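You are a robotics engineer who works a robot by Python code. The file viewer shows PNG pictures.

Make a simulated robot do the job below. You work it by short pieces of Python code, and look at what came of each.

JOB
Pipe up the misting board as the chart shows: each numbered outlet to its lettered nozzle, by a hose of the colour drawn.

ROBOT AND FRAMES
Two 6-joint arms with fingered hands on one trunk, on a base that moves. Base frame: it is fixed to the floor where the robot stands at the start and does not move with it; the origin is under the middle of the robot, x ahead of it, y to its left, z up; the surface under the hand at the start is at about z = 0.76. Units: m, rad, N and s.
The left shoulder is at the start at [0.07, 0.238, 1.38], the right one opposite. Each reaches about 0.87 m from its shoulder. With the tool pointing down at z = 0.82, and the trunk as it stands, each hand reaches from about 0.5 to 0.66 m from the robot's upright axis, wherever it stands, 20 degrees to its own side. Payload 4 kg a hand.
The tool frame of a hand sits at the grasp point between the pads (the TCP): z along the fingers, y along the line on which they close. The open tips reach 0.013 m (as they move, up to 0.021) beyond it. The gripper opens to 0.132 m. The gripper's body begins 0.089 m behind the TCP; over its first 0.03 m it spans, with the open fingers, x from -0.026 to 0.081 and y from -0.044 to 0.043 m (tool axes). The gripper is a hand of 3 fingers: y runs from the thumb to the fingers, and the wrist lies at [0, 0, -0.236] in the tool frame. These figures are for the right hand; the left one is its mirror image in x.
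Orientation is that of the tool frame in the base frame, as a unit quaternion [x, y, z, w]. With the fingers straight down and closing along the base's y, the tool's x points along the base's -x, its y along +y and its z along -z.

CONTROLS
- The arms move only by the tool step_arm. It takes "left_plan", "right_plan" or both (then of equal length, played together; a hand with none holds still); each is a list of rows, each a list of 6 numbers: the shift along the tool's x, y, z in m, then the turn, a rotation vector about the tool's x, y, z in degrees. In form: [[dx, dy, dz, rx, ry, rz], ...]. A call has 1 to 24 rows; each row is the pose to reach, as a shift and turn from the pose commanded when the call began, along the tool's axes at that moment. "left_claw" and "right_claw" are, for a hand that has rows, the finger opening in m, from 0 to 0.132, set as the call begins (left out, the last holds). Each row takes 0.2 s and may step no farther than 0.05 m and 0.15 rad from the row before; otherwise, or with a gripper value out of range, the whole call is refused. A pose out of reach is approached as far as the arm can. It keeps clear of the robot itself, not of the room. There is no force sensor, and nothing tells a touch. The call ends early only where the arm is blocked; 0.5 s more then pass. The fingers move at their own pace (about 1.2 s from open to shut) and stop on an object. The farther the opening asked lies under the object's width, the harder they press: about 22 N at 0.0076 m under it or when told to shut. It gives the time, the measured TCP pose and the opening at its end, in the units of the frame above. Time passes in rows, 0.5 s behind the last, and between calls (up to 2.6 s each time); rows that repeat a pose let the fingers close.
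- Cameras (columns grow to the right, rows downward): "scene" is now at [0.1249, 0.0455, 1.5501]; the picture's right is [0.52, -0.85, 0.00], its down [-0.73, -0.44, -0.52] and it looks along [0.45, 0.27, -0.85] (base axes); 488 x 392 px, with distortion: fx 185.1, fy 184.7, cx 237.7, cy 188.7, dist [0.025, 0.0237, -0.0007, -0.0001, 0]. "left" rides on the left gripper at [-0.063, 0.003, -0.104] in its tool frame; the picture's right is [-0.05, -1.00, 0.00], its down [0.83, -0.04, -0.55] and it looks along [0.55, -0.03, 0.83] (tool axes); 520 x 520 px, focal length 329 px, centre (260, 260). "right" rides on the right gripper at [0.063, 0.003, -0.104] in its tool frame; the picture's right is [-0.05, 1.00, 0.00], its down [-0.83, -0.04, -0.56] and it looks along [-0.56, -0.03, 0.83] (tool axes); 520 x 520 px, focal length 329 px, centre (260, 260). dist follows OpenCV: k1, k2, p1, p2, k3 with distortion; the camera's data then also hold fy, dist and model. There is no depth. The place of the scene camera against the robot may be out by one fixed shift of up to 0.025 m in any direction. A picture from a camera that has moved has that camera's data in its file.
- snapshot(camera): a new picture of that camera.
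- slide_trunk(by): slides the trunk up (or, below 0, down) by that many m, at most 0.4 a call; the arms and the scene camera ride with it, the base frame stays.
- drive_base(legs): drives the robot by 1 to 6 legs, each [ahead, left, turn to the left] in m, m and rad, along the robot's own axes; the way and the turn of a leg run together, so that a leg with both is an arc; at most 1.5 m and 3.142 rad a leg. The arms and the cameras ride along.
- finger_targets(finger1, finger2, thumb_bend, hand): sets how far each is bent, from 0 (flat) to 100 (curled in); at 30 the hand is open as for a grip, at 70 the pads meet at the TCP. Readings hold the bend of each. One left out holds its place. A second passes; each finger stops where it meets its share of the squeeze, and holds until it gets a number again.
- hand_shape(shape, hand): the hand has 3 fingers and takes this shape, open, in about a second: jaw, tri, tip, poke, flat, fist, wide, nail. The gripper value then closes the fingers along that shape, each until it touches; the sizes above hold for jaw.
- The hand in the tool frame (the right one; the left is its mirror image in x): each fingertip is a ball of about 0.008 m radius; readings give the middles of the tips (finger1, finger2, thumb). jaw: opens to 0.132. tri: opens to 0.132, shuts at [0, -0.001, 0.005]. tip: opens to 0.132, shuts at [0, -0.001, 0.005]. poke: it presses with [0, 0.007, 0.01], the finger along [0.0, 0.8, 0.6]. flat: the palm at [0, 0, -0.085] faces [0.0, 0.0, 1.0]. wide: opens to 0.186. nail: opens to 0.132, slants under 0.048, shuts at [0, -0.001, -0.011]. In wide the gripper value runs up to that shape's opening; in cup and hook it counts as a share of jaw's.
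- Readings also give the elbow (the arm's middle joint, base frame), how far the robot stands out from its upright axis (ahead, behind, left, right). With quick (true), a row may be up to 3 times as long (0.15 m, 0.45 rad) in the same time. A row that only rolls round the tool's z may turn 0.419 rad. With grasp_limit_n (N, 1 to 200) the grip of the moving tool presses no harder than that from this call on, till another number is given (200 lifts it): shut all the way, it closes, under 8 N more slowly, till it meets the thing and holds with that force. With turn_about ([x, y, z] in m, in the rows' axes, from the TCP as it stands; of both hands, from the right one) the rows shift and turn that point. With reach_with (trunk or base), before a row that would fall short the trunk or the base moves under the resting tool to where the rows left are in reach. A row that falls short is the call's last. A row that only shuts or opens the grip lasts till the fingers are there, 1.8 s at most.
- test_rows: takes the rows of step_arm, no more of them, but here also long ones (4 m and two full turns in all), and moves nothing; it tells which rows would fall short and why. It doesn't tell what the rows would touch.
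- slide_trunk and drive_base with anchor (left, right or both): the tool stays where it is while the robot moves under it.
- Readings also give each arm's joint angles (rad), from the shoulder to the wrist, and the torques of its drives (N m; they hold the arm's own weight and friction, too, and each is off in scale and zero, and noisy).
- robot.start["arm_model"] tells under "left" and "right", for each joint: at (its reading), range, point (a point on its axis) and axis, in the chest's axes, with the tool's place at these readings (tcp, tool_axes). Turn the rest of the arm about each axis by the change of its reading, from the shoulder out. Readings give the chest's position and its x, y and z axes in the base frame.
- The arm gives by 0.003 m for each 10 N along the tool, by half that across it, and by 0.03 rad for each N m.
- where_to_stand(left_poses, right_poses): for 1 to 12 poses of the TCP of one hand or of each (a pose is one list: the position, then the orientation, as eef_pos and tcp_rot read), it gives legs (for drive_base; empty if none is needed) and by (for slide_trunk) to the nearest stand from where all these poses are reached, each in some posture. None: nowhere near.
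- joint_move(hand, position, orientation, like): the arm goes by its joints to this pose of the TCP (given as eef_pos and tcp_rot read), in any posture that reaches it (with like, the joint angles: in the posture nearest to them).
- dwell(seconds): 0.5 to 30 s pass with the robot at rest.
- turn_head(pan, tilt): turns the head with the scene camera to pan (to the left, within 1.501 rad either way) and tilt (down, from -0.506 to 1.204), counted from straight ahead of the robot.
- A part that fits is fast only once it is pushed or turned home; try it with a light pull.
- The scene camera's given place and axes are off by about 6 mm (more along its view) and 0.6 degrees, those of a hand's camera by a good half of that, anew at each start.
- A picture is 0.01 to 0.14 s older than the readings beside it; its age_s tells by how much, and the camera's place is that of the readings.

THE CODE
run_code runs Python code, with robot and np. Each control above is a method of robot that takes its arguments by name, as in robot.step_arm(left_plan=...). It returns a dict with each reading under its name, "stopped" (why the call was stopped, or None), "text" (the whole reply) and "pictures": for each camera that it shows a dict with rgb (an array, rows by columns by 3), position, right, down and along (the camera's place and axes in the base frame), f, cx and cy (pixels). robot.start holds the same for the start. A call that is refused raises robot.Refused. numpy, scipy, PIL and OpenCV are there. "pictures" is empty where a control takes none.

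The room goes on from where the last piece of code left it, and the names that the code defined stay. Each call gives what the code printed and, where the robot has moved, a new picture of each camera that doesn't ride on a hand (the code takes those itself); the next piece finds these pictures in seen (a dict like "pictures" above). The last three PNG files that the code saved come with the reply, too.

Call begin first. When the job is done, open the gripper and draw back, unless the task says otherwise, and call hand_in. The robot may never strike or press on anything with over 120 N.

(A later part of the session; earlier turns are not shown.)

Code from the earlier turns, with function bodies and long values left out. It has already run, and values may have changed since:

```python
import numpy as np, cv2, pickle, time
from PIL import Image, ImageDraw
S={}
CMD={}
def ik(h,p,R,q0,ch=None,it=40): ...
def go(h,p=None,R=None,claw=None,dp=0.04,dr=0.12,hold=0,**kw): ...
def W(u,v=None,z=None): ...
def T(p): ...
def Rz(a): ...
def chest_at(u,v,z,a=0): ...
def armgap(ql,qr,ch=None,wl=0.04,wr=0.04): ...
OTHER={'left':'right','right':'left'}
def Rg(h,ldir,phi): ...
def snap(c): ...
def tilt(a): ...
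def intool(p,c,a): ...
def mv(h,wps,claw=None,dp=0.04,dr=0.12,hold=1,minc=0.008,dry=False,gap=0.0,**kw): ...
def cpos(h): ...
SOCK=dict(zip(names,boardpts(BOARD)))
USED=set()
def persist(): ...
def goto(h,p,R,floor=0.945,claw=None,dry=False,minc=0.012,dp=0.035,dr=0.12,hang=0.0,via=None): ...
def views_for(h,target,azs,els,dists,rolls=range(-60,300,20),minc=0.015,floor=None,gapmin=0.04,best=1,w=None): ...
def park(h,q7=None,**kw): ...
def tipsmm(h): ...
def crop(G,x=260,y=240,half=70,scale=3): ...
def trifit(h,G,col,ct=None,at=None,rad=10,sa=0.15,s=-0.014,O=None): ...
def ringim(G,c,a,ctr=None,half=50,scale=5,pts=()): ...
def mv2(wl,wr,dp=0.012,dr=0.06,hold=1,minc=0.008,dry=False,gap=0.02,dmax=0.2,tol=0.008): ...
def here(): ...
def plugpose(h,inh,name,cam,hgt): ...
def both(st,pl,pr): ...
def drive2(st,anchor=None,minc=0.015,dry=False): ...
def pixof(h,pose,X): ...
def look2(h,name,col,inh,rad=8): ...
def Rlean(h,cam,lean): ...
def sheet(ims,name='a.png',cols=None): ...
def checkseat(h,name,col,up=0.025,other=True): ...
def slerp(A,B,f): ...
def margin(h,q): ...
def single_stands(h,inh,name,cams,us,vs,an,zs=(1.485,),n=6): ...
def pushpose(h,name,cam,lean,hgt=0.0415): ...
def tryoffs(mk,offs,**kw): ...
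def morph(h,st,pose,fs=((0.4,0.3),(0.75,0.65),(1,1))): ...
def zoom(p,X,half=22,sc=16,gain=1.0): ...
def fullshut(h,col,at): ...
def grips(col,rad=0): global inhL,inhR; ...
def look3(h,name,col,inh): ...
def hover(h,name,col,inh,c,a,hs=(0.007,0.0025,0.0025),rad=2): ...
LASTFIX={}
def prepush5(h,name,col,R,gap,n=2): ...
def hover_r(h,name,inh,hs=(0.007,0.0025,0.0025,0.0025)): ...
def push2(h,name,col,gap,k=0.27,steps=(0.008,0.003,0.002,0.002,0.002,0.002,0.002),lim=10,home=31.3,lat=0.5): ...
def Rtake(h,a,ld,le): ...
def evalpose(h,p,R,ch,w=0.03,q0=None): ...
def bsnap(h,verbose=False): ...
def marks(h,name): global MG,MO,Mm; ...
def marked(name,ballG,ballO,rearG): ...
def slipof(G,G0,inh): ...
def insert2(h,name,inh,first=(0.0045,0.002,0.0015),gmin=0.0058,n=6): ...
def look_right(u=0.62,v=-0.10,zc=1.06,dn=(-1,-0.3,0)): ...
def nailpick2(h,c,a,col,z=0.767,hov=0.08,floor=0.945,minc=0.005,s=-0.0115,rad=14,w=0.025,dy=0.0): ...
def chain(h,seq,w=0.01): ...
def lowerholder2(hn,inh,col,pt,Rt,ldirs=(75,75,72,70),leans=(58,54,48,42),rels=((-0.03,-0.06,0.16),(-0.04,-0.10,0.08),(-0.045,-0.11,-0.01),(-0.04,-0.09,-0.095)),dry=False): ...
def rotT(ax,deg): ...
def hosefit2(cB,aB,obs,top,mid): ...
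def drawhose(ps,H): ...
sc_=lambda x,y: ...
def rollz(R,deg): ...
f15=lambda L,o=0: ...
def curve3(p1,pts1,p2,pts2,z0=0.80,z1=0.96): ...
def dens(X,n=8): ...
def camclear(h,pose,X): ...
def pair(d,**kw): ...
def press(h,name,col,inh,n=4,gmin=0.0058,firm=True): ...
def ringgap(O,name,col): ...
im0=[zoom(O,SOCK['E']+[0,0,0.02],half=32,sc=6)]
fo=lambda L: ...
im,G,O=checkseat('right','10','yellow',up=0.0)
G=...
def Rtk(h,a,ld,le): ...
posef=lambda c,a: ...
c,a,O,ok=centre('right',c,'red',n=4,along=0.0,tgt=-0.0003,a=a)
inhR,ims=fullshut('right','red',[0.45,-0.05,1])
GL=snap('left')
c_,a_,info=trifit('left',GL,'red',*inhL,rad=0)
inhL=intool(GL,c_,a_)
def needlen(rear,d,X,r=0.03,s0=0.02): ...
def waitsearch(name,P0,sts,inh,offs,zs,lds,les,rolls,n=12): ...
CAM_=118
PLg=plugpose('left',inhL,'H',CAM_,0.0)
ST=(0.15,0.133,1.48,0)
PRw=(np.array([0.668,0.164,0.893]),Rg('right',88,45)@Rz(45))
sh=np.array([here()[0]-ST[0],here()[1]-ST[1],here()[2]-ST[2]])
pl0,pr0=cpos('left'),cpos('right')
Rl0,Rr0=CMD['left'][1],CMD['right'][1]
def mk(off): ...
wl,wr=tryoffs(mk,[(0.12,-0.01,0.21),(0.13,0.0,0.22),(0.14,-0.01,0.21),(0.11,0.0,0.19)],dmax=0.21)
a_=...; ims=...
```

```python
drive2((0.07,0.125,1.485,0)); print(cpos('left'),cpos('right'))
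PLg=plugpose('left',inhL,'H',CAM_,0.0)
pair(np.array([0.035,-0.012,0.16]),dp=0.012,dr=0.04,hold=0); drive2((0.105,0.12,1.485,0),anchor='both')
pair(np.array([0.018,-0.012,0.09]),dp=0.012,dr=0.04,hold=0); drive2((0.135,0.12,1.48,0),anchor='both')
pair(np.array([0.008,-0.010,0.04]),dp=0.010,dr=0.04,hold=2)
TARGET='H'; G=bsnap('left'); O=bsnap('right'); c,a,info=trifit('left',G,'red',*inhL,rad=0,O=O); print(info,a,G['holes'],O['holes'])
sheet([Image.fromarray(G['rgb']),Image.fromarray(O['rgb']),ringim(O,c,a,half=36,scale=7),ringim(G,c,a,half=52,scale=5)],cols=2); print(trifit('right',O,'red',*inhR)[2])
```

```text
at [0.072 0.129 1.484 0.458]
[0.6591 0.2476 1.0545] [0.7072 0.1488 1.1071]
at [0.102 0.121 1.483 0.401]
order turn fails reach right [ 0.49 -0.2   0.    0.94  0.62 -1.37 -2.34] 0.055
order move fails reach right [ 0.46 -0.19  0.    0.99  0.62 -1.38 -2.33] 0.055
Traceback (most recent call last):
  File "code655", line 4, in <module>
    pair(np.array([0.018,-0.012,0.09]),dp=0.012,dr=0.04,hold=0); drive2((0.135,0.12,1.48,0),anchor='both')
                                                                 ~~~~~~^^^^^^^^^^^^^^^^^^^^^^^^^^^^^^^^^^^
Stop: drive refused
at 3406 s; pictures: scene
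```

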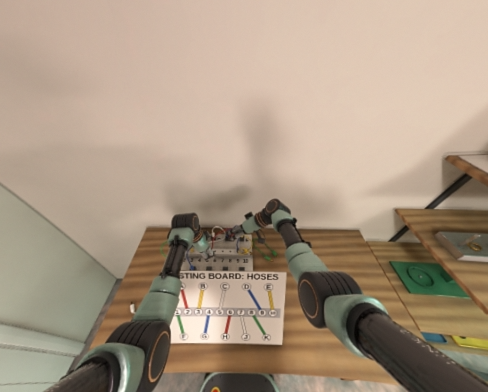

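```python
def beststand(ds,z):
    b=here(); best=None; q={h:np.array(S[h+'_joint angles'],float) for h in OTHER}
    for u in b[0]+np.array([0,0.012,0.024,0.036]):
        for v in b[1]+np.array([-0.016,-0.008,0,0.008,0.016]):
            ch=chest_at(u,v,z,np.radians(b[3])); m=9
            for d in ds:
                for h,P_ in (('left',PLg),('right',PRw)):
                    qq,er=ik(h,W(P_[0]+d),P_[1],q[h],ch); m=min(m,margin(h,qq) if er<1e-3 else -1,(qq[3]-0.42)*1.0)
            if best is None or m>best[0]: best=(m,(u,v,z,b[3]))
    return best
def descend(ds,z,cur):
    for d in ds:
        d=np.array(d); m,st=beststand([cur,d],z); print('stand',np.round(st,3),round(m,3))
        if np.hypot(st[0]-here()[0],st[1]-here()[1])>0.005 or abs(z-here()[2])>0.005: drive2(st,anchor='both')
        pair(d,dp=0.010,dr=0.04,hold=1,minc=0.005); cur=d
    return cur
PRw=(PRw[0]+[0.003,-0.008,0],PRw[1]); cur=np.array([0.018,-0.012,0.09]); pair(cur,dp=0.005,hold=0)
cur=descend([(0.011,-0.011,0.06),(0.006,-0.008,0.035)],1.48,cur)
TARGET='H'; G=bsnap('left'); O=bsnap('right'); c,a,info=trifit('left',G,'red',*inhL,rad=0,O=O); print(info,a,G['holes'],O['holes'])
sheet([Image.fromarray(G['rgb']),Image.fromarray(O['rgb']),ringim(O,c,a,half=36,scale=7),ringim(G,c,a,half=52,scale=5)],cols=2); print(trifit('right',O,'red',*inhR)[2])
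```

```text
stand [0.114 0.113 1.48  0.401] 0.133
at [0.118 0.112 1.484 0.286]
stand [0.118 0.112 1.48  0.286] 0.139
{'n': [48, 34], 'med': 0.33, 'score': 62.6, 's': -0.0178, 'ct': array([-3.3,  2.2, 22. ]), 'at': array([-0.191, -0.001,  0.982])} [ 0.0124 -0.0374 -0.9992] ['6', 'H'] ['6', '7', '8', 'H']
{'n': [52], 'med': 0.26, 'score': 41.9, 's': -0.0132, 'ct': array([ 4.9,  0.5, 16.7]), 'at': array([ 0.373, -0.199,  0.906])}
at 3411 s; pictures: scene, a.png
```

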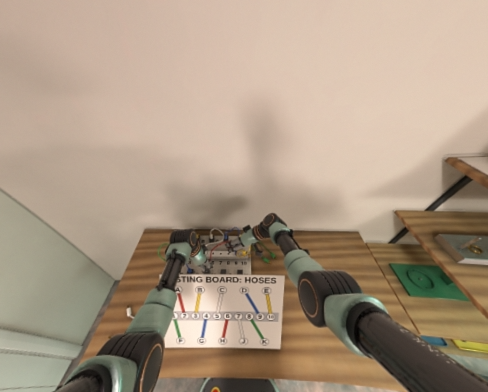

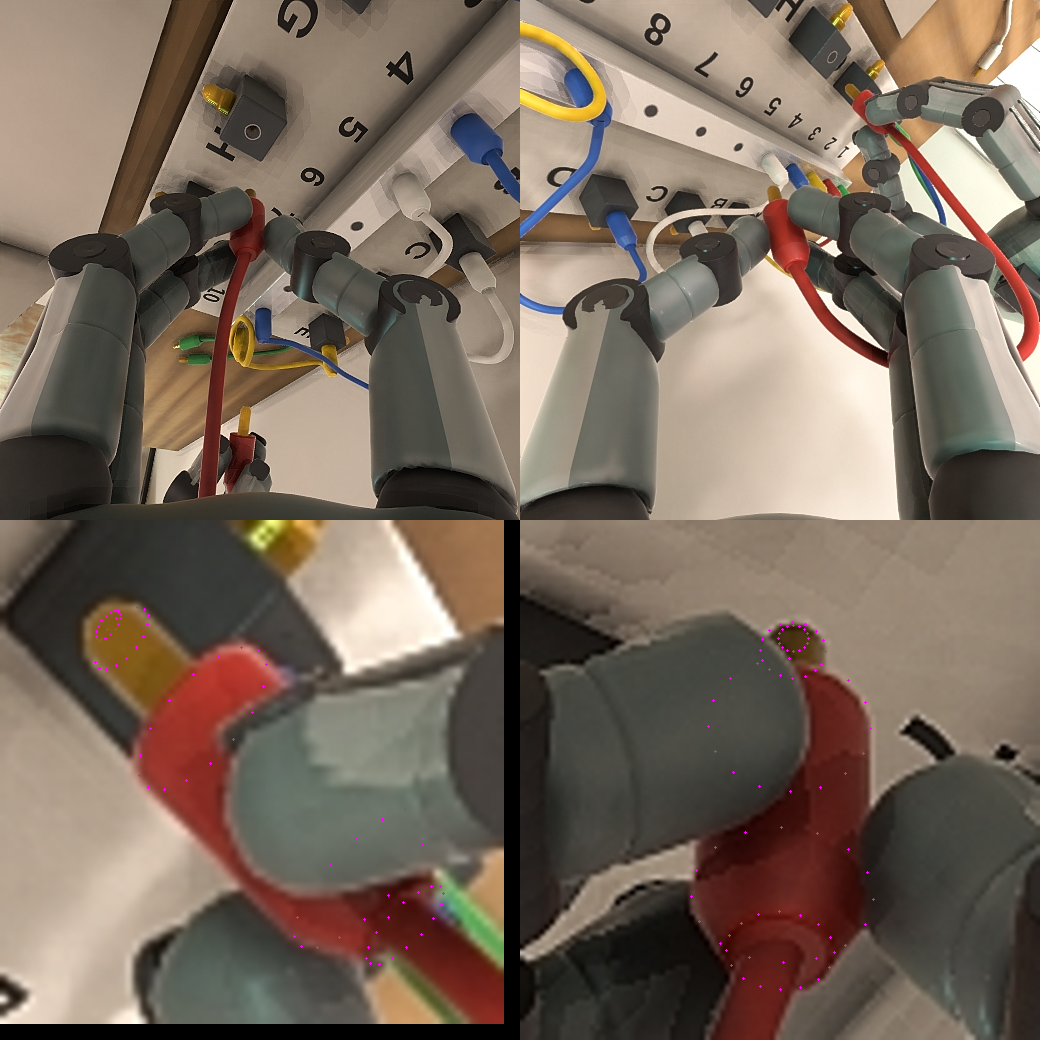

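```python
inhL=intool(G,c,a); PLg=plugpose('left',inhL,'H',CAM_,0.0); print((PLg[0]-0.236*T(PLg[1][:,2])).round(3))
cur=descend([(0.0,0.0,0.012)],1.475,cur); both(tuple(np.round(here(),3).tolist()),(PLg[0]-[0,0,0.012],PLg[1]),(cpos('right'),PRw[1])); both(tuple(np.round(here(),3).tolist()),pushpose('left','H',CAM_,0,0.022),(cpos('right'),PRw[1]))
LASTFIX.clear(); c,a,inh2,ims,O,G=look3('left','H','red',inhL); print(G['holes'],O['holes']); c,a,inh2,ims2,O,G=look2('left','H','red',inh2,rad=2); sheet(ims+ims2,'b.png',cols=4)
if np.linalg.norm(inh2[0]-inhL[0])<0.004 and tilt(a)[0]<5:
    c,a,inhL,ims=hover('left','H','red',inh2,c,a,hs=(0.006,0.0025,0.0025,0.0025)); sheet(ims)
```

```text
[0.597 0.304 1.073]
stand [0.13  0.112 1.475 0.286] 0.125
at [ 0.125  0.107  1.474 -0.057]
(0.125, 0.107, 1.474, -0.057) True L ([0.25, -0.08, 0.0, 1.05, 0.1, -1.21, -2.67], 0.18, 0.016, 'chart') R ([0.63, -0.2, 0.0, 0.47, 0.71, -1.1, -2.54], 0.14, 0.068, 'chart') gap 0.088 d 0.142
(0.125, 0.107, 1.474, -0.057) True L ([0.34, -0.15, 0.0, 0.93, -0.15, -1.28, -2.56], 0.11, 0.031, 'chart') R ([0.63, -0.2, 0.0, 0.47, 0.71, -1.1, -2.54], 0.14, 0.068, 'chart') gap 0.066 d 0.14
tip [-1.9 -2.8 11.6] tilt 0.1 [ 0.001  0.001 -1.   ] inh [-3.4  2.1 22.4] [-0.19 -0.    0.98] t-cmd [-2.1 -3.   0. ] 69.8 2 4
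['8', 'H'] ['6', '7', '8', 'H']
tip [-1.8 -3.1 11.5] tilt 0.7 inh [-3.   2.1 22.6] [-0.2  -0.    0.98] t-cmd [-2.1 -3.   0. ] 68.8 [ 0.  -0.4  0.1  0.   0.3 -0.3] 2 4
tip [ 0.  -0.1  5.6] tilt 0.5 inh [-2.5  2.1 23.4] [-0.2  -0.01  0.98] t-cmd [-2.4 -2.5  0.4] 63.3 [-0.1 -0.2  0.1 -0.1  0.4 -0.1] 2 4
tip [-0.  -0.1  2.3] tilt 0.2 inh [-2.5  2.2 23.5] [-0.19  0.    0.98] t-cmd [-2.2 -2.4  0.2] 57.9 [ 0.1 -0.3  0.3  0.   0.1 -0. ] 2 3
at 3416 s; pictures: scene, b.png, a.png
```

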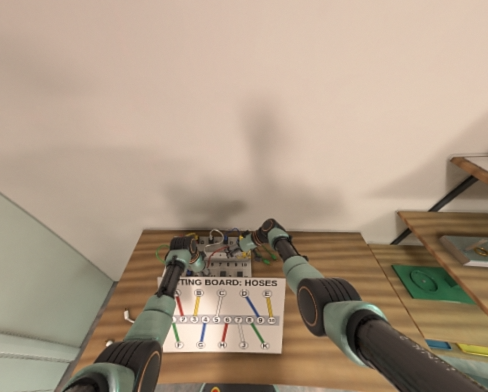

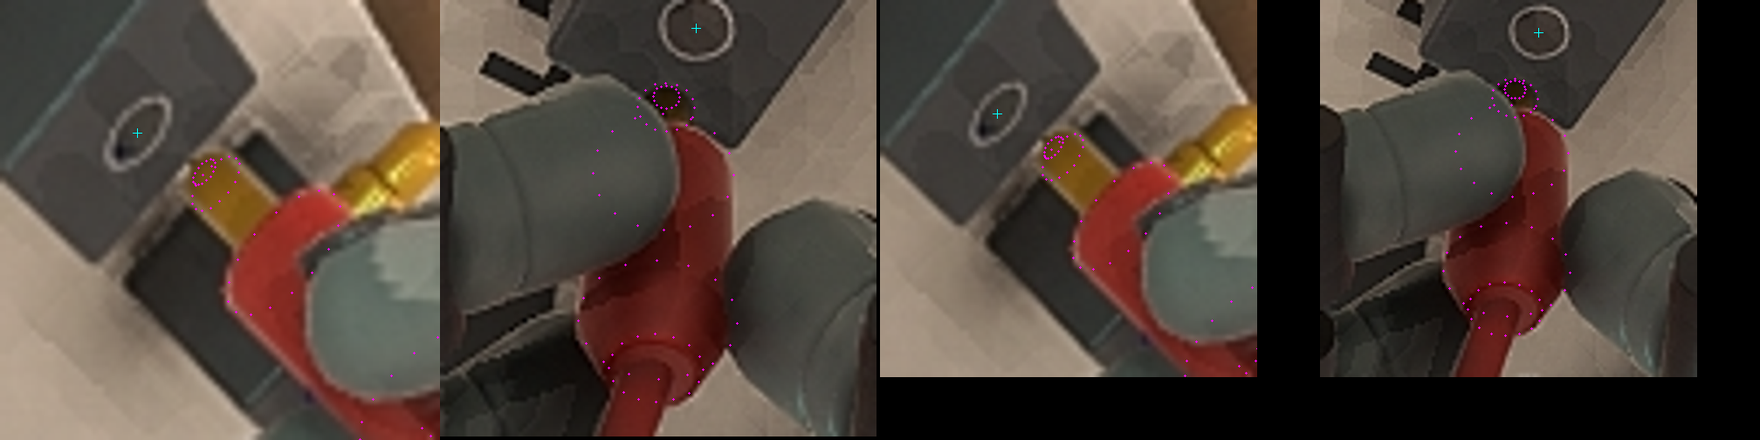

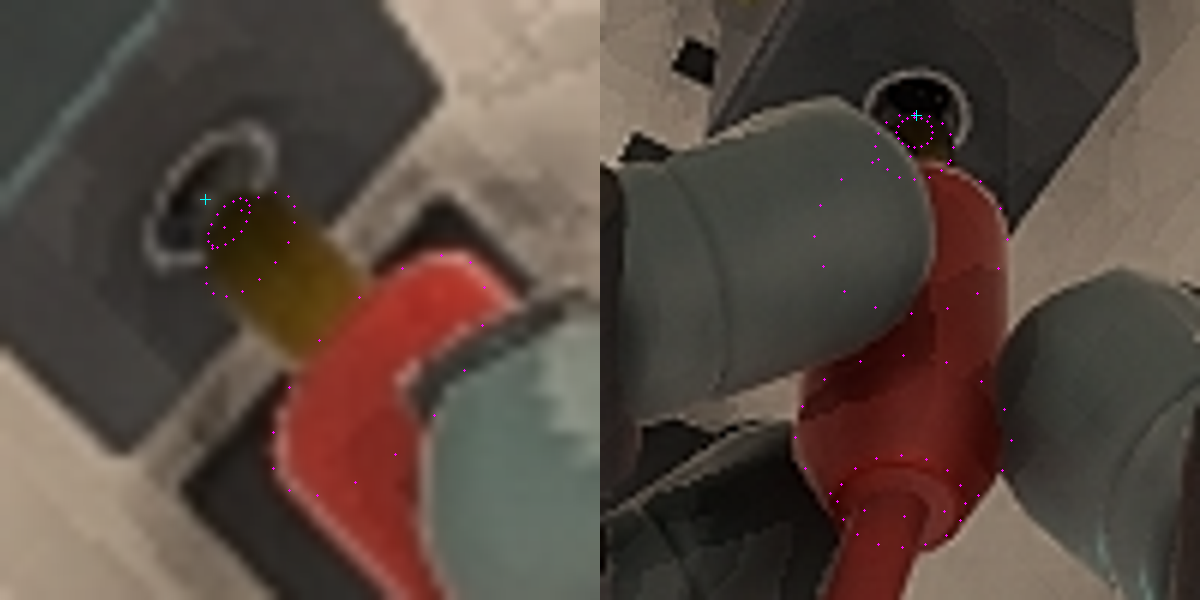

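```python
g,ims=insert2('left','H',inhL,gmin=0.0052); sheet(ims,cols=4)
```

```text
gap 19.8 (0.76) rigid [ 0.4  0.1 11.1] tq 6.22 [ 10.   12.4 -11.6] ['7', '8']
    slip 0.0 side 0.0 px (1.00) -> gap 11.1
gap 18.6 (0.75) rigid [-0.   0.7 10. ] tq 5.5 [ 10.   12.4 -11.6] ['7', '8']
    slip 0.4 side 0.0 px (0.98) -> gap 10.4
firm [[-11.6, 8.7, 3.8], [12.1, 10.9, 4.8], [0.0, -10.3, 3.4]]
gap 16.7 (0.76) rigid [-0.6  0.2  8.7] tq 4.99 [ 8.7 10.9 -9.1] ['7', '8']
    slip 0.7 side -1.7 px (0.96) -> gap 9.4
gap 14.7 (0.75) rigid [-0.1  0.5  7.7] tq 4.99 [ 8.4 10.9 -9.1] ['7', '8']
    slip 0.9 side -1.0 px (0.97) -> gap 8.6
gap 12.7 (0.73) rigid [ 0.3 -0.2  5.3] tq 5.82 [ 7.5 10.9 -9.1] ['7', '8']
    slip 0.9 side -1.0 px (0.97) -> gap 6.2
gap 11.7 (0.73) rigid [-0.   0.7  4.6] tq 4.58 [ 8.7 10.9 -9.1] ['7', '8']
    slip 0.9 side -1.0 px (0.97) -> gap 5.5
gap 10.3 (0.76) rigid [0.7 0.  3.3] tq 4.91 [ 8.7 10.9 -9.1] ['7', '8']
    slip 1.3 side -1.0 px (0.97) -> gap 4.6
at 3423 s; pictures: scene, a.png
```

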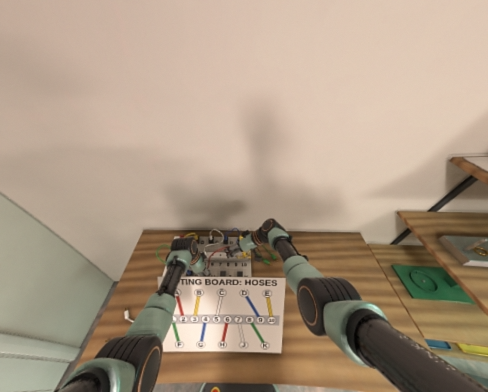

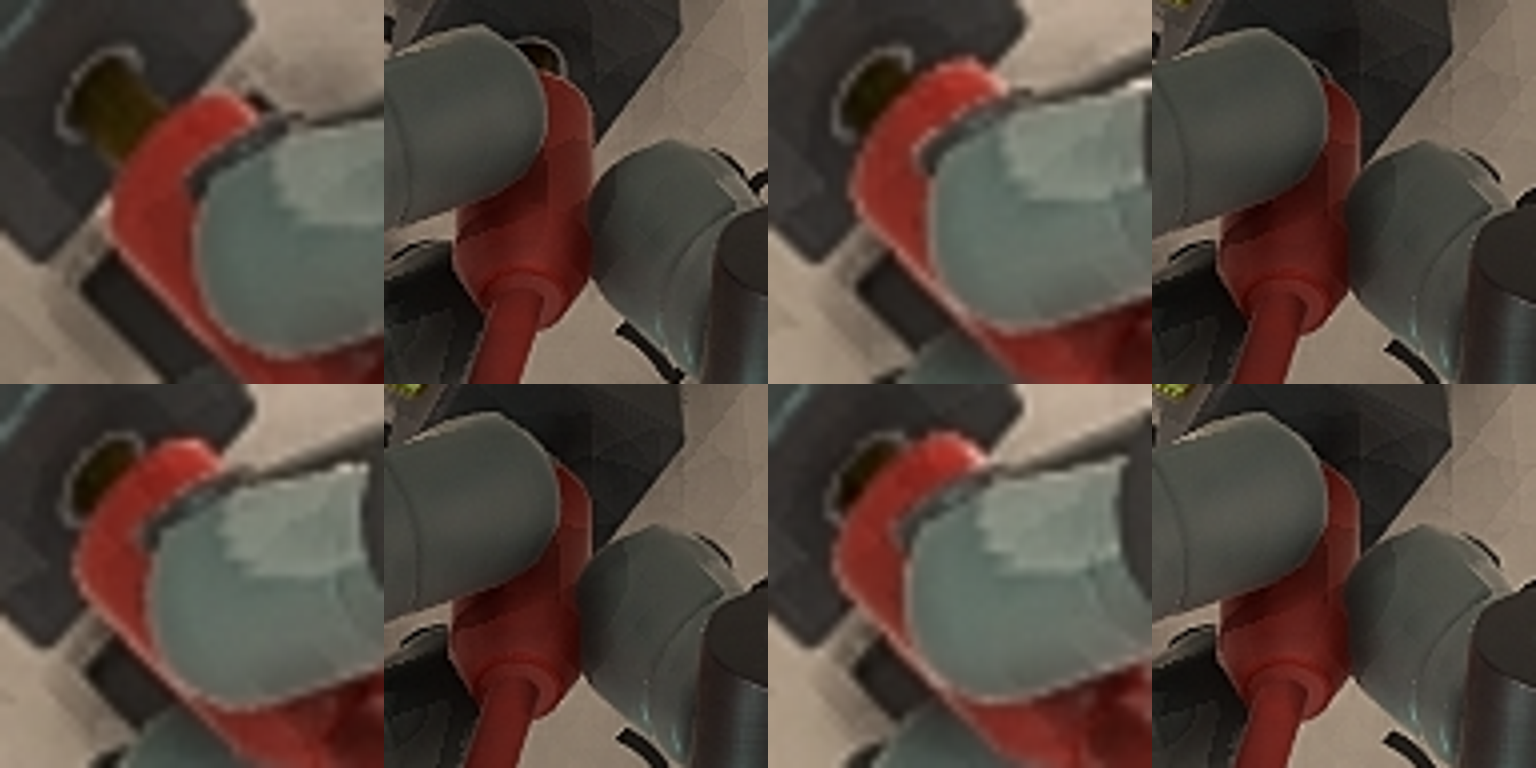

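```python
TARGET=None
mv('left',[(cpos('left')+[0,0,0.0012],None)],dp=0.002,hold=1,minc=0.003); go('left',claw=0.02,hold=2,grasp_limit_n=200)
mv('left',[(cpos('left')+[0,0,0.012],None)],dp=0.006,hold=1,minc=0.003); print(T(Rlean('left',118,4)[:,2]))
im0=prepush5('left','H','red',Rlean('left',118,4),0.0048); O=bsnap('right'); im0+=[zoom(O,SOCK['H']+[0,0,0.025],half=39,sc=5)]; sheet(im0,'b.png')
ims=push2('left','H','red',0.0048,k=0.3); im,G,O=checkseat('left','H','red',up=0.012); sheet(ims+[i.resize((384,384)) for i in im],cols=4)
```

```text
[-0.0327  0.0616 -0.9976]
left err 0.0000 margin 0.07 clear 0.026 chart armgap 0.062 q [ 0.34 -0.19  0.    0.99 -0.24 -1.37 -2.54]
Traceback (most recent call last):
  File "code659", line 4, in <module>
    im0=prepush5('left','H','red',Rlean('left',118,4),0.0048); O=bsnap('right'); im0+=[zoom(O,SOCK['H']+[0,0,0.025],half=39,sc=5)]; sheet(im0,'b.png')
  File "code460", line 10, in prepush5
    mv(h,[(np.r_[cpos(h)[:2],max(cpos(h)[2],tcp[2]-0.008)],None),(tcp,R)],dp=0.005,dr=0.05,hold=2,minc=0.003)
    ~~^^^^^^^^^^^^^^^^^^^^^^^^^^^^^^^^^^^^^^^^^^^^^^^^^^^^^^^^^^^^^^^^^^^^^^^^^^^^^^^^^^^^^^^^^^^^^^^^^^^^^^^
Stop: plan refused
at 3426 s; pictures: scene
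```

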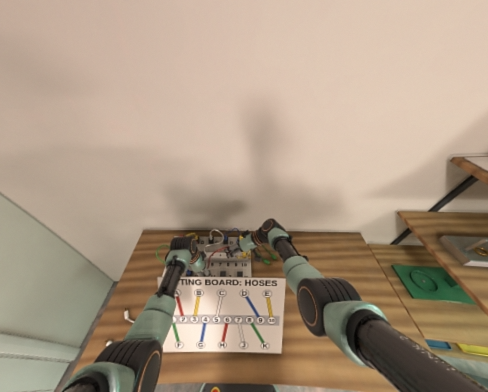

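```python
im0=prepush5('left','H','red',Rlean('left',118,-3),0.0048); O=bsnap('right'); im0+=[zoom(O,SOCK['H']+[0,0,0.025],half=39,sc=5)]; sheet(im0,'b.png')
ims=push2('left','H','red',0.0048,k=0.3); im,G,O=checkseat('left','H','red',up=0.012); sheet(ims+[i.resize((384,384)) for i in im],cols=4)
```

```text
off [2.2 1.7 0.2] 39.4
off [-0.1  0.4  0.1] 41.3
tips [[-11.5, 6.7, 5.0], [11.7, 8.4, 4.3], [0.0, -8.0, 5.0]]
 tool [-0.8  0.1 37.9] defl [ 0.1 -0.   1.8] dtq 1.7 [ 6.  7. -8.] gap 4.6 [29]
 tool [-0.5  0.3 37.5] defl [0.9 0.  4.4] dtq 3.3 [ 7.  7. -7.] gap 4.0 [26]
 tool [-0.7  0.6 36.4] defl [1.  0.3 5.3] dtq 3.2 [ 7.  6. -8.] gap 3.9 [25]
 tool [-0.5  0.4 35.3] defl [1.4 0.3 6.2] dtq 4.9 [ 7.  6. -8.] gap 3.5 [25]
 tool [-0.5 -0.1 31.2] defl [ 1.7 -0.1  4.1] dtq 3.6 [ 6.  6. -8.] gap 0.4 [23]
seat left [0.3 0.1 1.3] [48]
seat right [ 0.1 -0.   0.9] [47]
at 3439 s; pictures: scene, b.png, a.png
```

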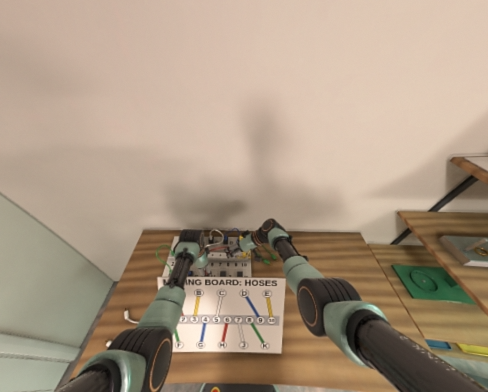

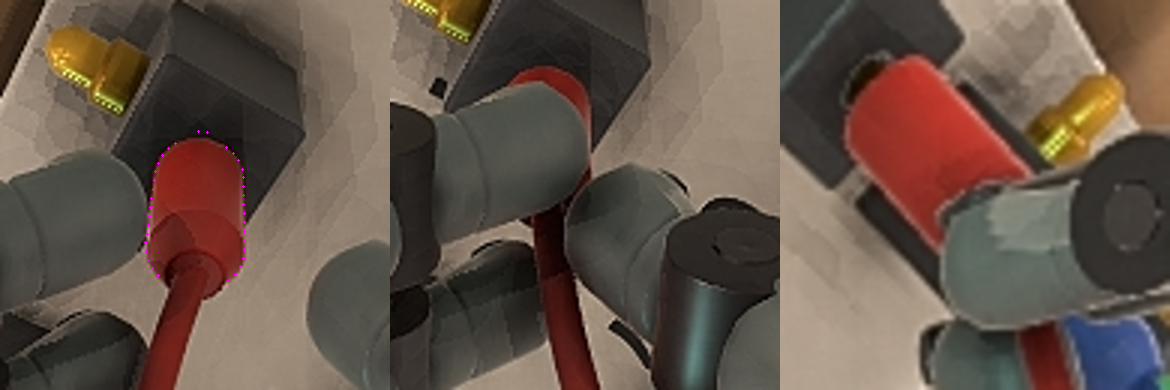

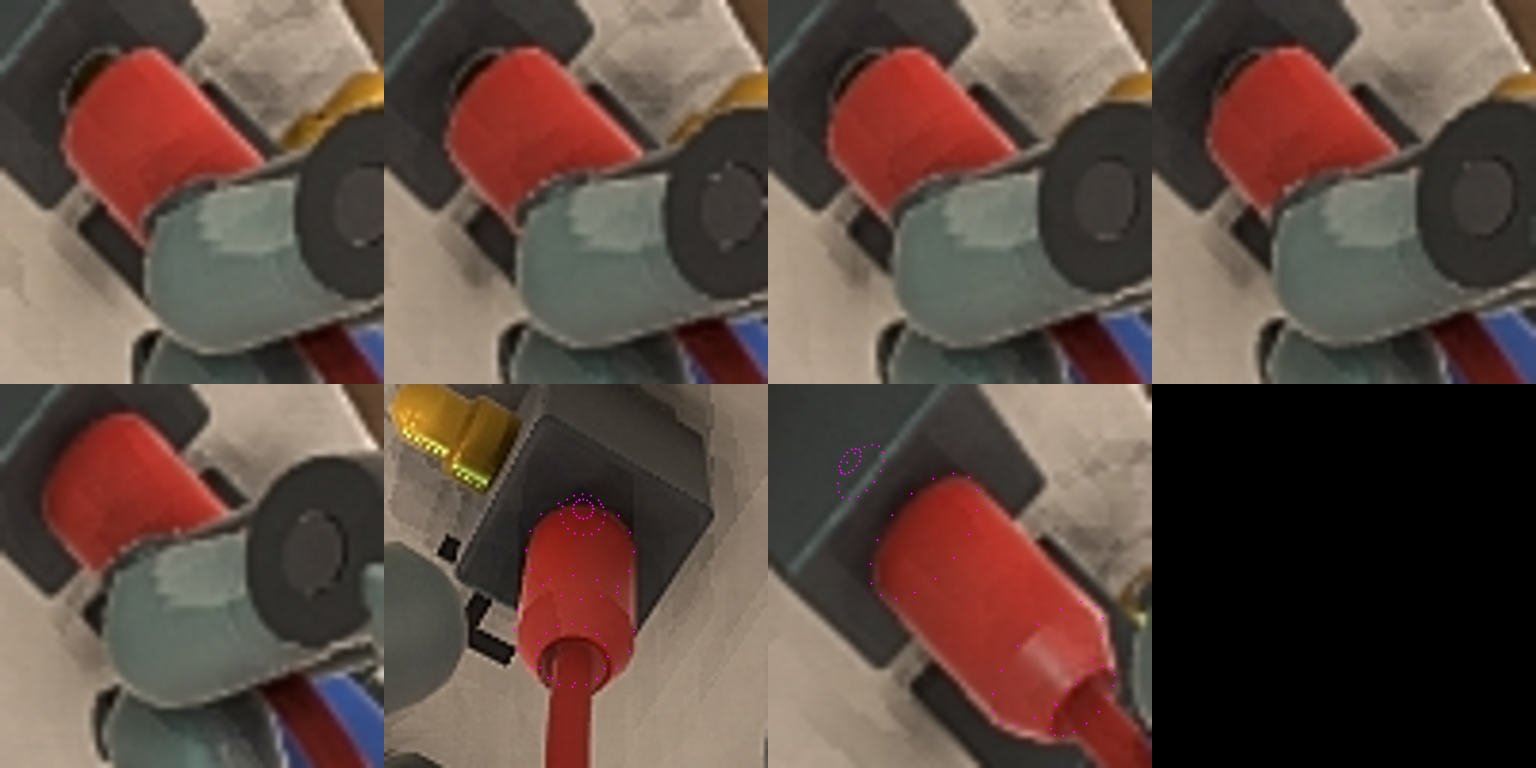

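```python
im0=prepush5('left','H','red',Rlean('left',118,-3),0.001)
ims=push2('left','H','red',0.001,k=0.3,steps=(0.008,0.003,0.002,0.0015),home=28.5,lim=7); im,G,O=checkseat('left','H','red',up=0.012); sheet(ims+[i.resize((384,384)) for i in im],cols=3)
```

```text
off [ 2.3  1.1 -1.1] 42.0
off [ 0.2  0.1 -0. ] 41.6
tips [[-12.8, 5.9, 4.2], [11.7, 5.9, 3.6], [-0.3, -7.4, 2.9]]
 tool [ 0.4 -0.3 34.2] defl [ 1.3 -0.4  2.4] dtq 2.5 [ 6.  6. -7.] gap 0.3 [30]
 tool [ 0.5 -0.  31.1] defl [ 2.5 -0.5  2.3] dtq 2.6 [ 3.  7. -8.] gap 0.2 [26]
 tool [ 0.3 -0.4 31.1] defl [ 3.1 -1.   4.2] dtq 3.3 [ 3.  6. -8.] gap -0.5 [25]
 tool [ 0.2 -0.4 30.9] defl [ 3.6 -1.3  5.5] dtq 4.2 [ 3.  6. -8.] gap -0.3 [25]
seat left [-0.1 -0.   0.5] [48]
seat right [ 0.  -0.  -0.1] [46]
at 3449 s; pictures: scene, a.png
```

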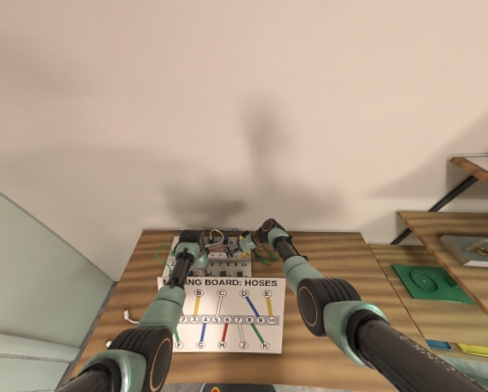

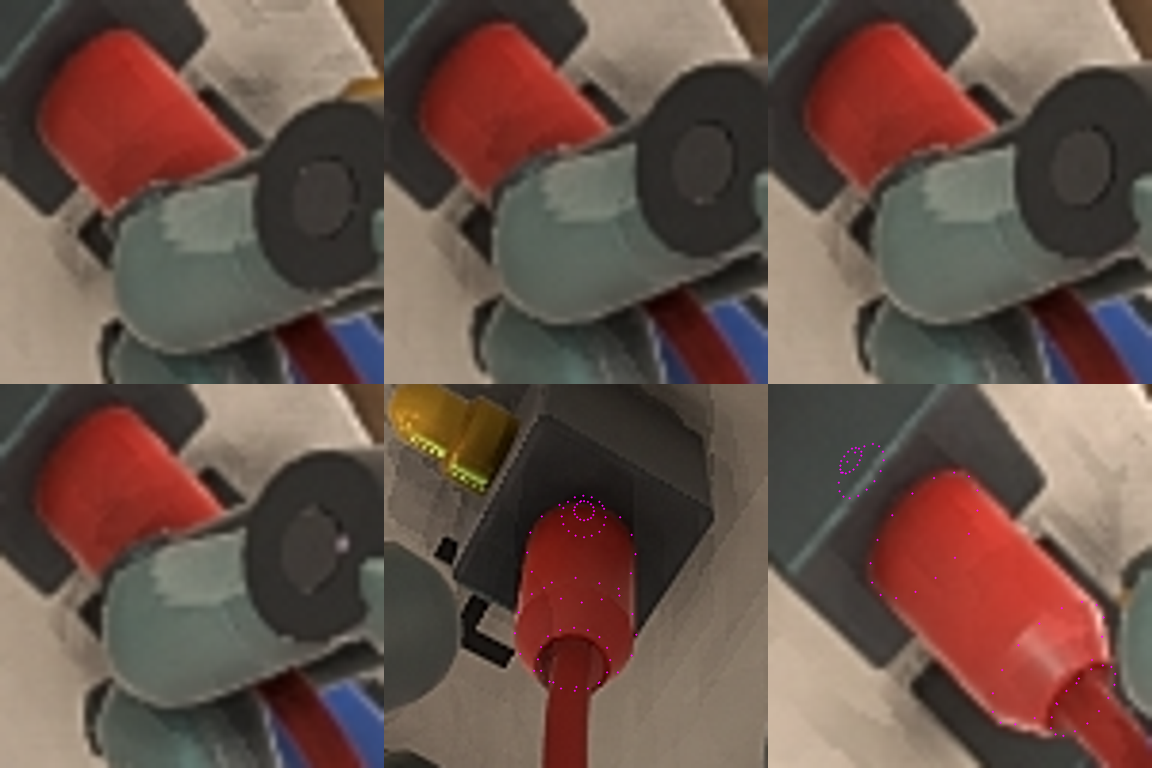

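```python
USED.add('H'); persist()
go('left',claw=0.04,hold=0); p=cpos('left'); mv('left',[(p+[0,0.014,0.03],Rlean('left',118,-8)),(p+[0.01,0.035,0.10],Rlean('left',118,-14)),(p+[0.02,0.07,0.17],Rlean('left',118,-18))],dp=0.012,hold=0,minc=0.003)
GR=snap('right'); c_,a_,info=trifit('right',GR,'red',*inhR); print(info,tipsmm('right')); inhR=intool(GR,c_,a_)
S9=single_stands('right',inhR,'6',(-108,-118),(0.15,0.19),(0.14,0.18,0.22),(22,30))
S9.sort(key=lambda s:-min(s[2],s[3]*5))
for s in S9[:10]: print(s[:6],s[6].round(2))
park('left'); CAM_=-116
P9=plugpose('right',inhR,'6',CAM_,0.045); P9=(P9[0]+[-0.012,-0.03,0],P9[1]); print(P9[0])
morph('right',(0.16,0.17,1.485,28),P9)
GR=snap('right'); c_,a_,info=trifit('right',GR,'red',*inhR); print(info,tipsmm('right')); inhR=intool(GR,c_,a_)
vs=views_for('left',SOCK['6']+[0,0,0.015],[115,125,135],[25,32,40],[0.30,0.34,0.38,0.42],floor=0.945,best=8,rolls=range(-180,180,20))
for v in vs: print({k:(round(float(v[k]),3)) for k in('az','el','d','roll','clear','gap')},v['p'])
sheet([Image.fromarray(GR['rgb']).resize((780,780)),zoom(snap('scene'),SOCK['6']+[0.0,0,0.05],half=39,sc=10)])
```

```text
{'n': [52], 'med': 0.26, 'score': 44.8, 's': -0.0131, 'ct': array([ 5. ,  0.3, 16.5]), 'at': array([ 0.381, -0.222,  0.898])} [[11.8, 12.3, 4.7], [-12.4, 11.0, 5.0], [0.5, -11.0, 3.3]]
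((0.15, 0.14, 1.485, 30), -108, 0.29, 0.069, 'chart', 0.46) [ 0.53  0.09  0.    0.46  0.64 -0.97 -2.71]
((0.15, 0.18, 1.485, 30), -108, 0.29, 0.061, 'chart', 0.63) [ 0.42  0.15  0.    0.63  0.68 -1.04 -2.71]
((0.15, 0.18, 1.485, 22), -118, 0.29, 0.067, 'chart', 0.47) [ 0.53  0.02  0.    0.47  0.57 -0.92 -2.61]
((0.15, 0.22, 1.485, 22), -118, 0.36, 0.056, 'chart', 0.62) [ 0.44  0.09  0.    0.62  0.62 -1.   -2.63]
((0.15, 0.22, 1.485, 30), -108, 0.27, 0.054, 'chart', 0.72) [ 0.34  0.22  0.    0.72  0.75 -1.08 -2.73]
((0.15, 0.14, 1.485, 30), -118, 0.36, 0.053, 'chart', 0.67) [ 0.4   0.08  0.    0.67  0.6  -0.95 -2.48]
((0.19, 0.18, 1.485, 22), -108, 0.26, 0.055, 'chart', 0.68) [ 0.4   0.01  0.    0.68  0.53 -1.06 -2.7 ]
((0.19, 0.14, 1.485, 30), -108, 0.32, 0.049, 'chart', 0.81) [ 0.31  0.06  0.    0.81  0.57 -1.06 -2.59]
((0.19, 0.22, 1.485, 22), -108, 0.27, 0.047, 'chart', 0.78) [ 0.33  0.07  0.    0.78  0.58 -1.12 -2.73]
((0.15, 0.18, 1.485, 30), -118, 0.41, 0.046, 'chart', 0.78) [ 0.32  0.15  0.    0.78  0.66 -1.   -2.5 ]
[0.696  0.2087 0.8807]
drive turn (np.float64(0.046), ('right', 'chart'))
at [ 0.142  0.135  1.477 11.345]
drive turn (np.float64(0.049), ('right', 'chart'))
at [ 0.148  0.153  1.481 20.97 ]
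drive turn (np.float64(0.053), ('right', 'chart'))
at [ 0.155  0.172  1.485 28.19 ]
{'n': [48], 'med': 0.26, 'score': 39.2, 's': -0.0133, 'ct': array([ 4.5,  0.4, 16.8]), 'at': array([ 0.348, -0.213,  0.913])} [[11.8, 12.3, 4.7], [-12.4, 11.0, 5.0], [0.5, -11.0, 3.3]]
{'az': 135.0, 'el': 25.0, 'd': 0.34, 'roll': 120.0, 'clear': 0.027, 'gap': 0.146} [0.5622 0.3747 0.9098]
{'az': 135.0, 'el': 32.0, 'd': 0.34, 'roll': 100.0, 'clear': 0.036, 'gap': 0.132} [0.5719 0.365  0.9349]
{'az': 135.0, 'el': 40.0, 'd': 0.34, 'roll': 100.0, 'clear': 0.022, 'gap': 0.117} [0.5844 0.3525 0.959 ]
{'az': 125.0, 'el': 25.0, 'd': 0.38, 'roll': 140.0, 'clear': 0.038, 'gap': 0.192} [0.5667 0.4284 0.9245]
{'az': 135.0, 'el': 25.0, 'd': 0.38, 'roll': 100.0, 'clear': 0.021, 'gap': 0.182} [0.5373 0.3996 0.9289]
{'az': 125.0, 'el': 32.0, 'd': 0.38, 'roll': 120.0, 'clear': 0.034, 'gap': 0.176} [0.575  0.4151 0.954 ]
{'az': 135.0, 'el': 32.0, 'd': 0.38, 'roll': 80.0, 'clear': 0.028, 'gap': 0.171} [0.5494 0.3887 0.9581]
{'az': 115.0, 'el': 40.0, 'd': 0.38, 'roll': -20.0, 'clear': 0.043, 'gap': 0.176} [0.6284 0.4174 0.9879]
at 3474 s; pictures: scene, a.png
```

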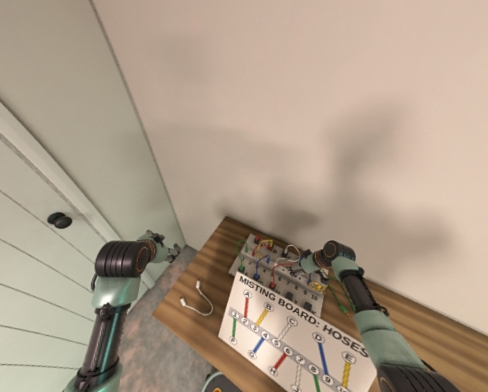

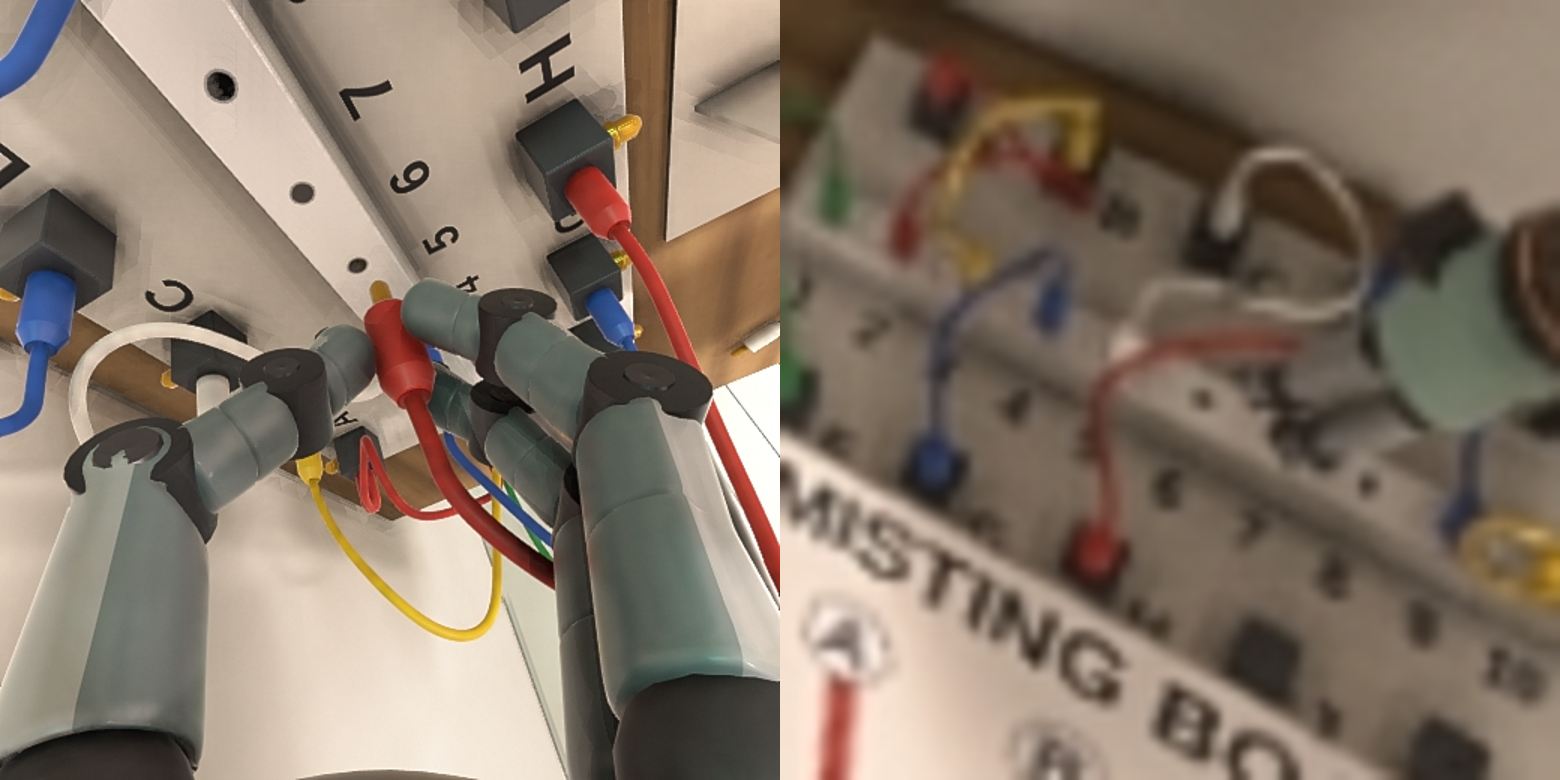

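```python
v=vs[6]; goto('left',v['p'],v['R'],claw=0.10,floor=0.945); go('left',hold=1)
P9=plugpose('right',inhR,'6',CAM_,0.014); mv('right',[(P9[0]+[-0.010,-0.024,0],P9[1]),P9],dp=0.006,dr=0.04,hold=3,minc=0.003)
c,a,inh2,ims,O,G=look3('right','6','red',inhR); print(G['holes'],O['holes']); sheet(ims+[Image.fromarray(G['rgb']),Image.fromarray(O['rgb'])],'b.png',cols=2); marks('right','6')
```

```text
tip [-0.7  0.1 11.9] tilt 1.0 [-0.005  0.017 -1.   ] inh [ 4.4  0.6 16.7] [ 0.34 -0.2   0.92] t-cmd [-0.5 -0.3 -2.3] 51.6 2 4
['6', '7'] ['6', '7', 'J', 'K']
at 3483 s; pictures: scene, b.png, a.png
```

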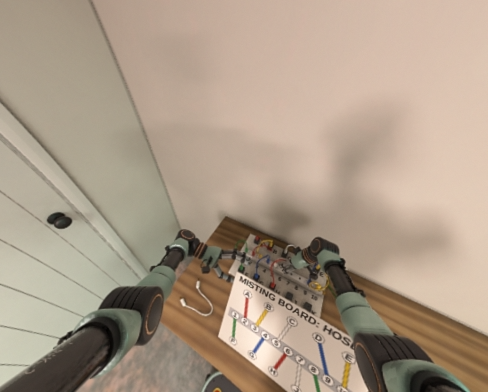

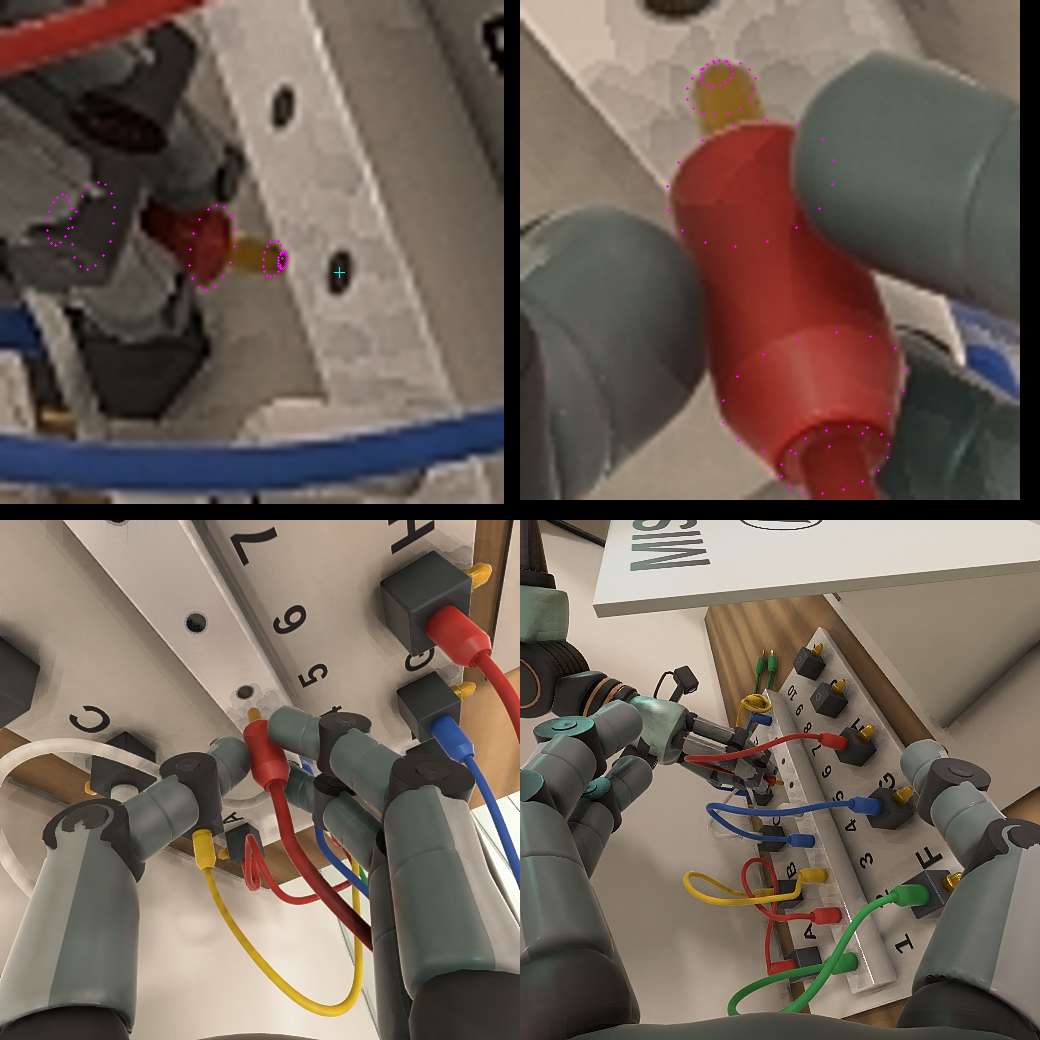

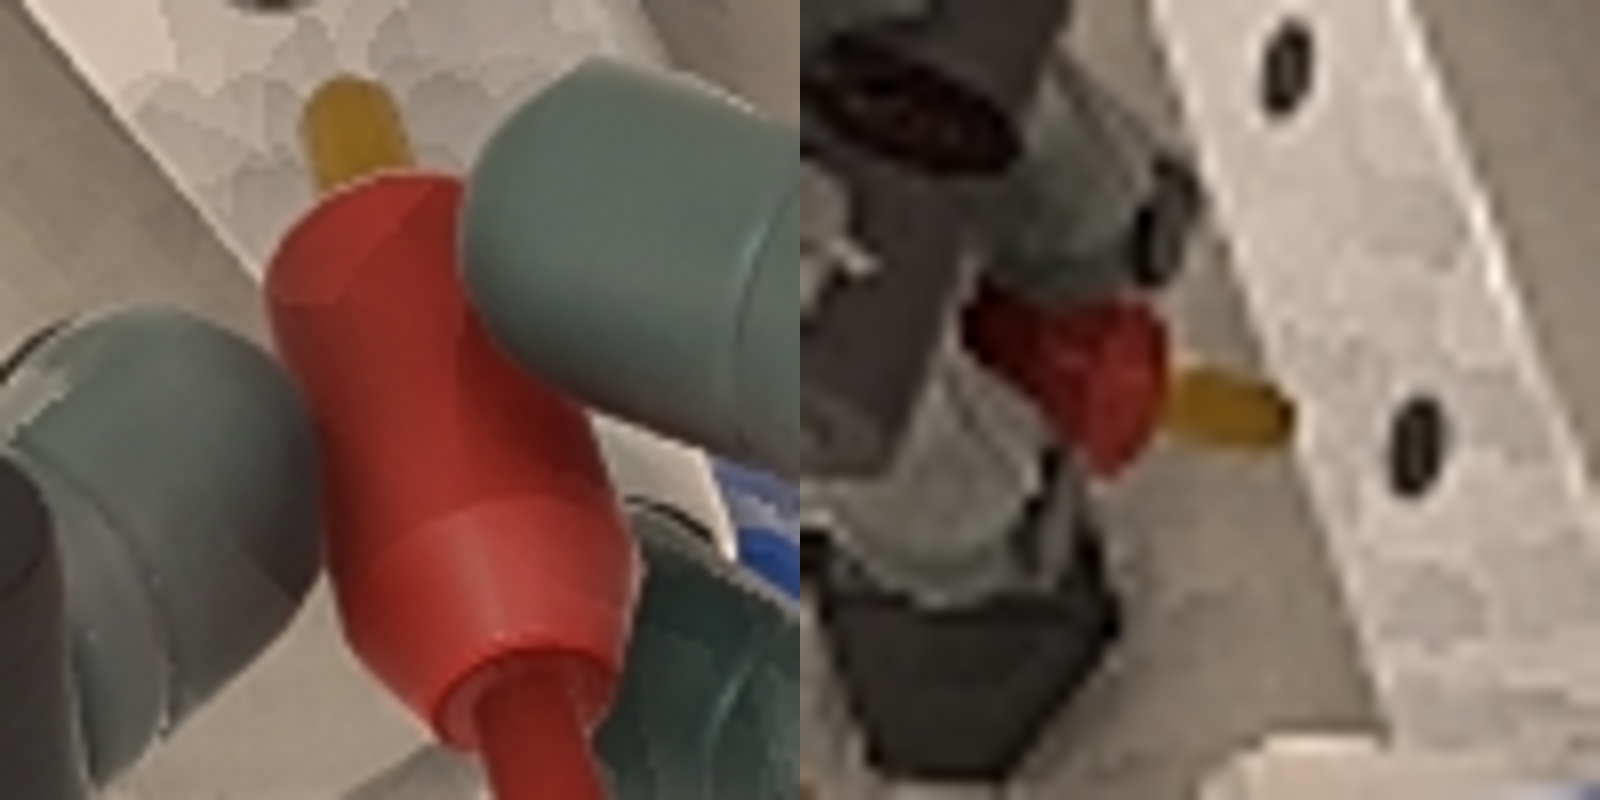

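```python
c,a,inhR=marked('6',(352,123),(1258,414),(522,706)); c,a,ims=hover_r('right','6',inhR); sheet(ims,'b.png')
e=c+0.0138*a-SOCK['6']
if np.linalg.norm(e[:2])<0.001 and np.linalg.norm(inhR[0]-inh2[0])<0.0015:
    g,ims=insert2('right','6',inhR,gmin=0.0055); sheet(ims,cols=4)
```

```text
res [array([-0.1,  0.1]), array([ 0., -0.])]
tip [-0.9  0.2 11.5] (np.float64(1.3), np.float64(126.0)) [ 4.6  0.6 17.2] [ 0.342 -0.191  0.92 ]
tip [-0.2 -0.2  8.2] 1.2 ['6', '7']
tip [-0.   0.2  2. ] 1.2 ['6', '7']
gap 14.7 (0.72) rigid [ 0.4 -1.1 11.7] tq 5.8 [ 12.3  11.  -11. ] ['7']
    slip 0.0 side 0.0 px (0.99) -> gap 11.7
gap 19.5 (0.72) rigid [0.5 0.1 9.8] tq 5.73 [ 12.3  11.  -11. ] ['7']
    slip 0.5 side 0.7 px (0.99) -> gap 10.2
firm [[11.6, 10.2, 4.6], [-11.7, 8.6, 3.9], [-0.7, -10.1, 3.3]]
gap 13.3 (0.75) rigid [ 0.2 -0.1  9.5] tq 5.45 [ 10.2   9.4 -10.1] ['7']
    slip 0.8 side 2.3 px (0.96) -> gap 10.3
gap 21.3 (0.76) rigid [ 0.4 -0.6  8.3] tq 4.65 [10.2  9.4 -8.9] ['7']
    slip 0.8 side 5.0 px (0.91) -> gap 9.1
gap 20.5 (0.75) rigid [ 0.6 -0.1  6.1] tq 4.85 [10.2  9.4 -8.9] ['7']
    slip 0.9 side 4.7 px (0.92) -> gap 7.0
gap 21.7 (0.75) rigid [ 0.2 -0.5  5.6] tq 5.05 [10.2  9.4 -8.9] ['7']
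    slip 0.8 side 4.7 px (0.91) -> gap 6.4
gap 21.1 (0.73) rigid [0.6 0.1 3.9] tq 4.15 [10.2  9.4 -8.9] ['7']
    slip 1.4 side 5.0 px (0.92) -> gap 5.3
at 3492 s; pictures: scene, b.png, a.png
```

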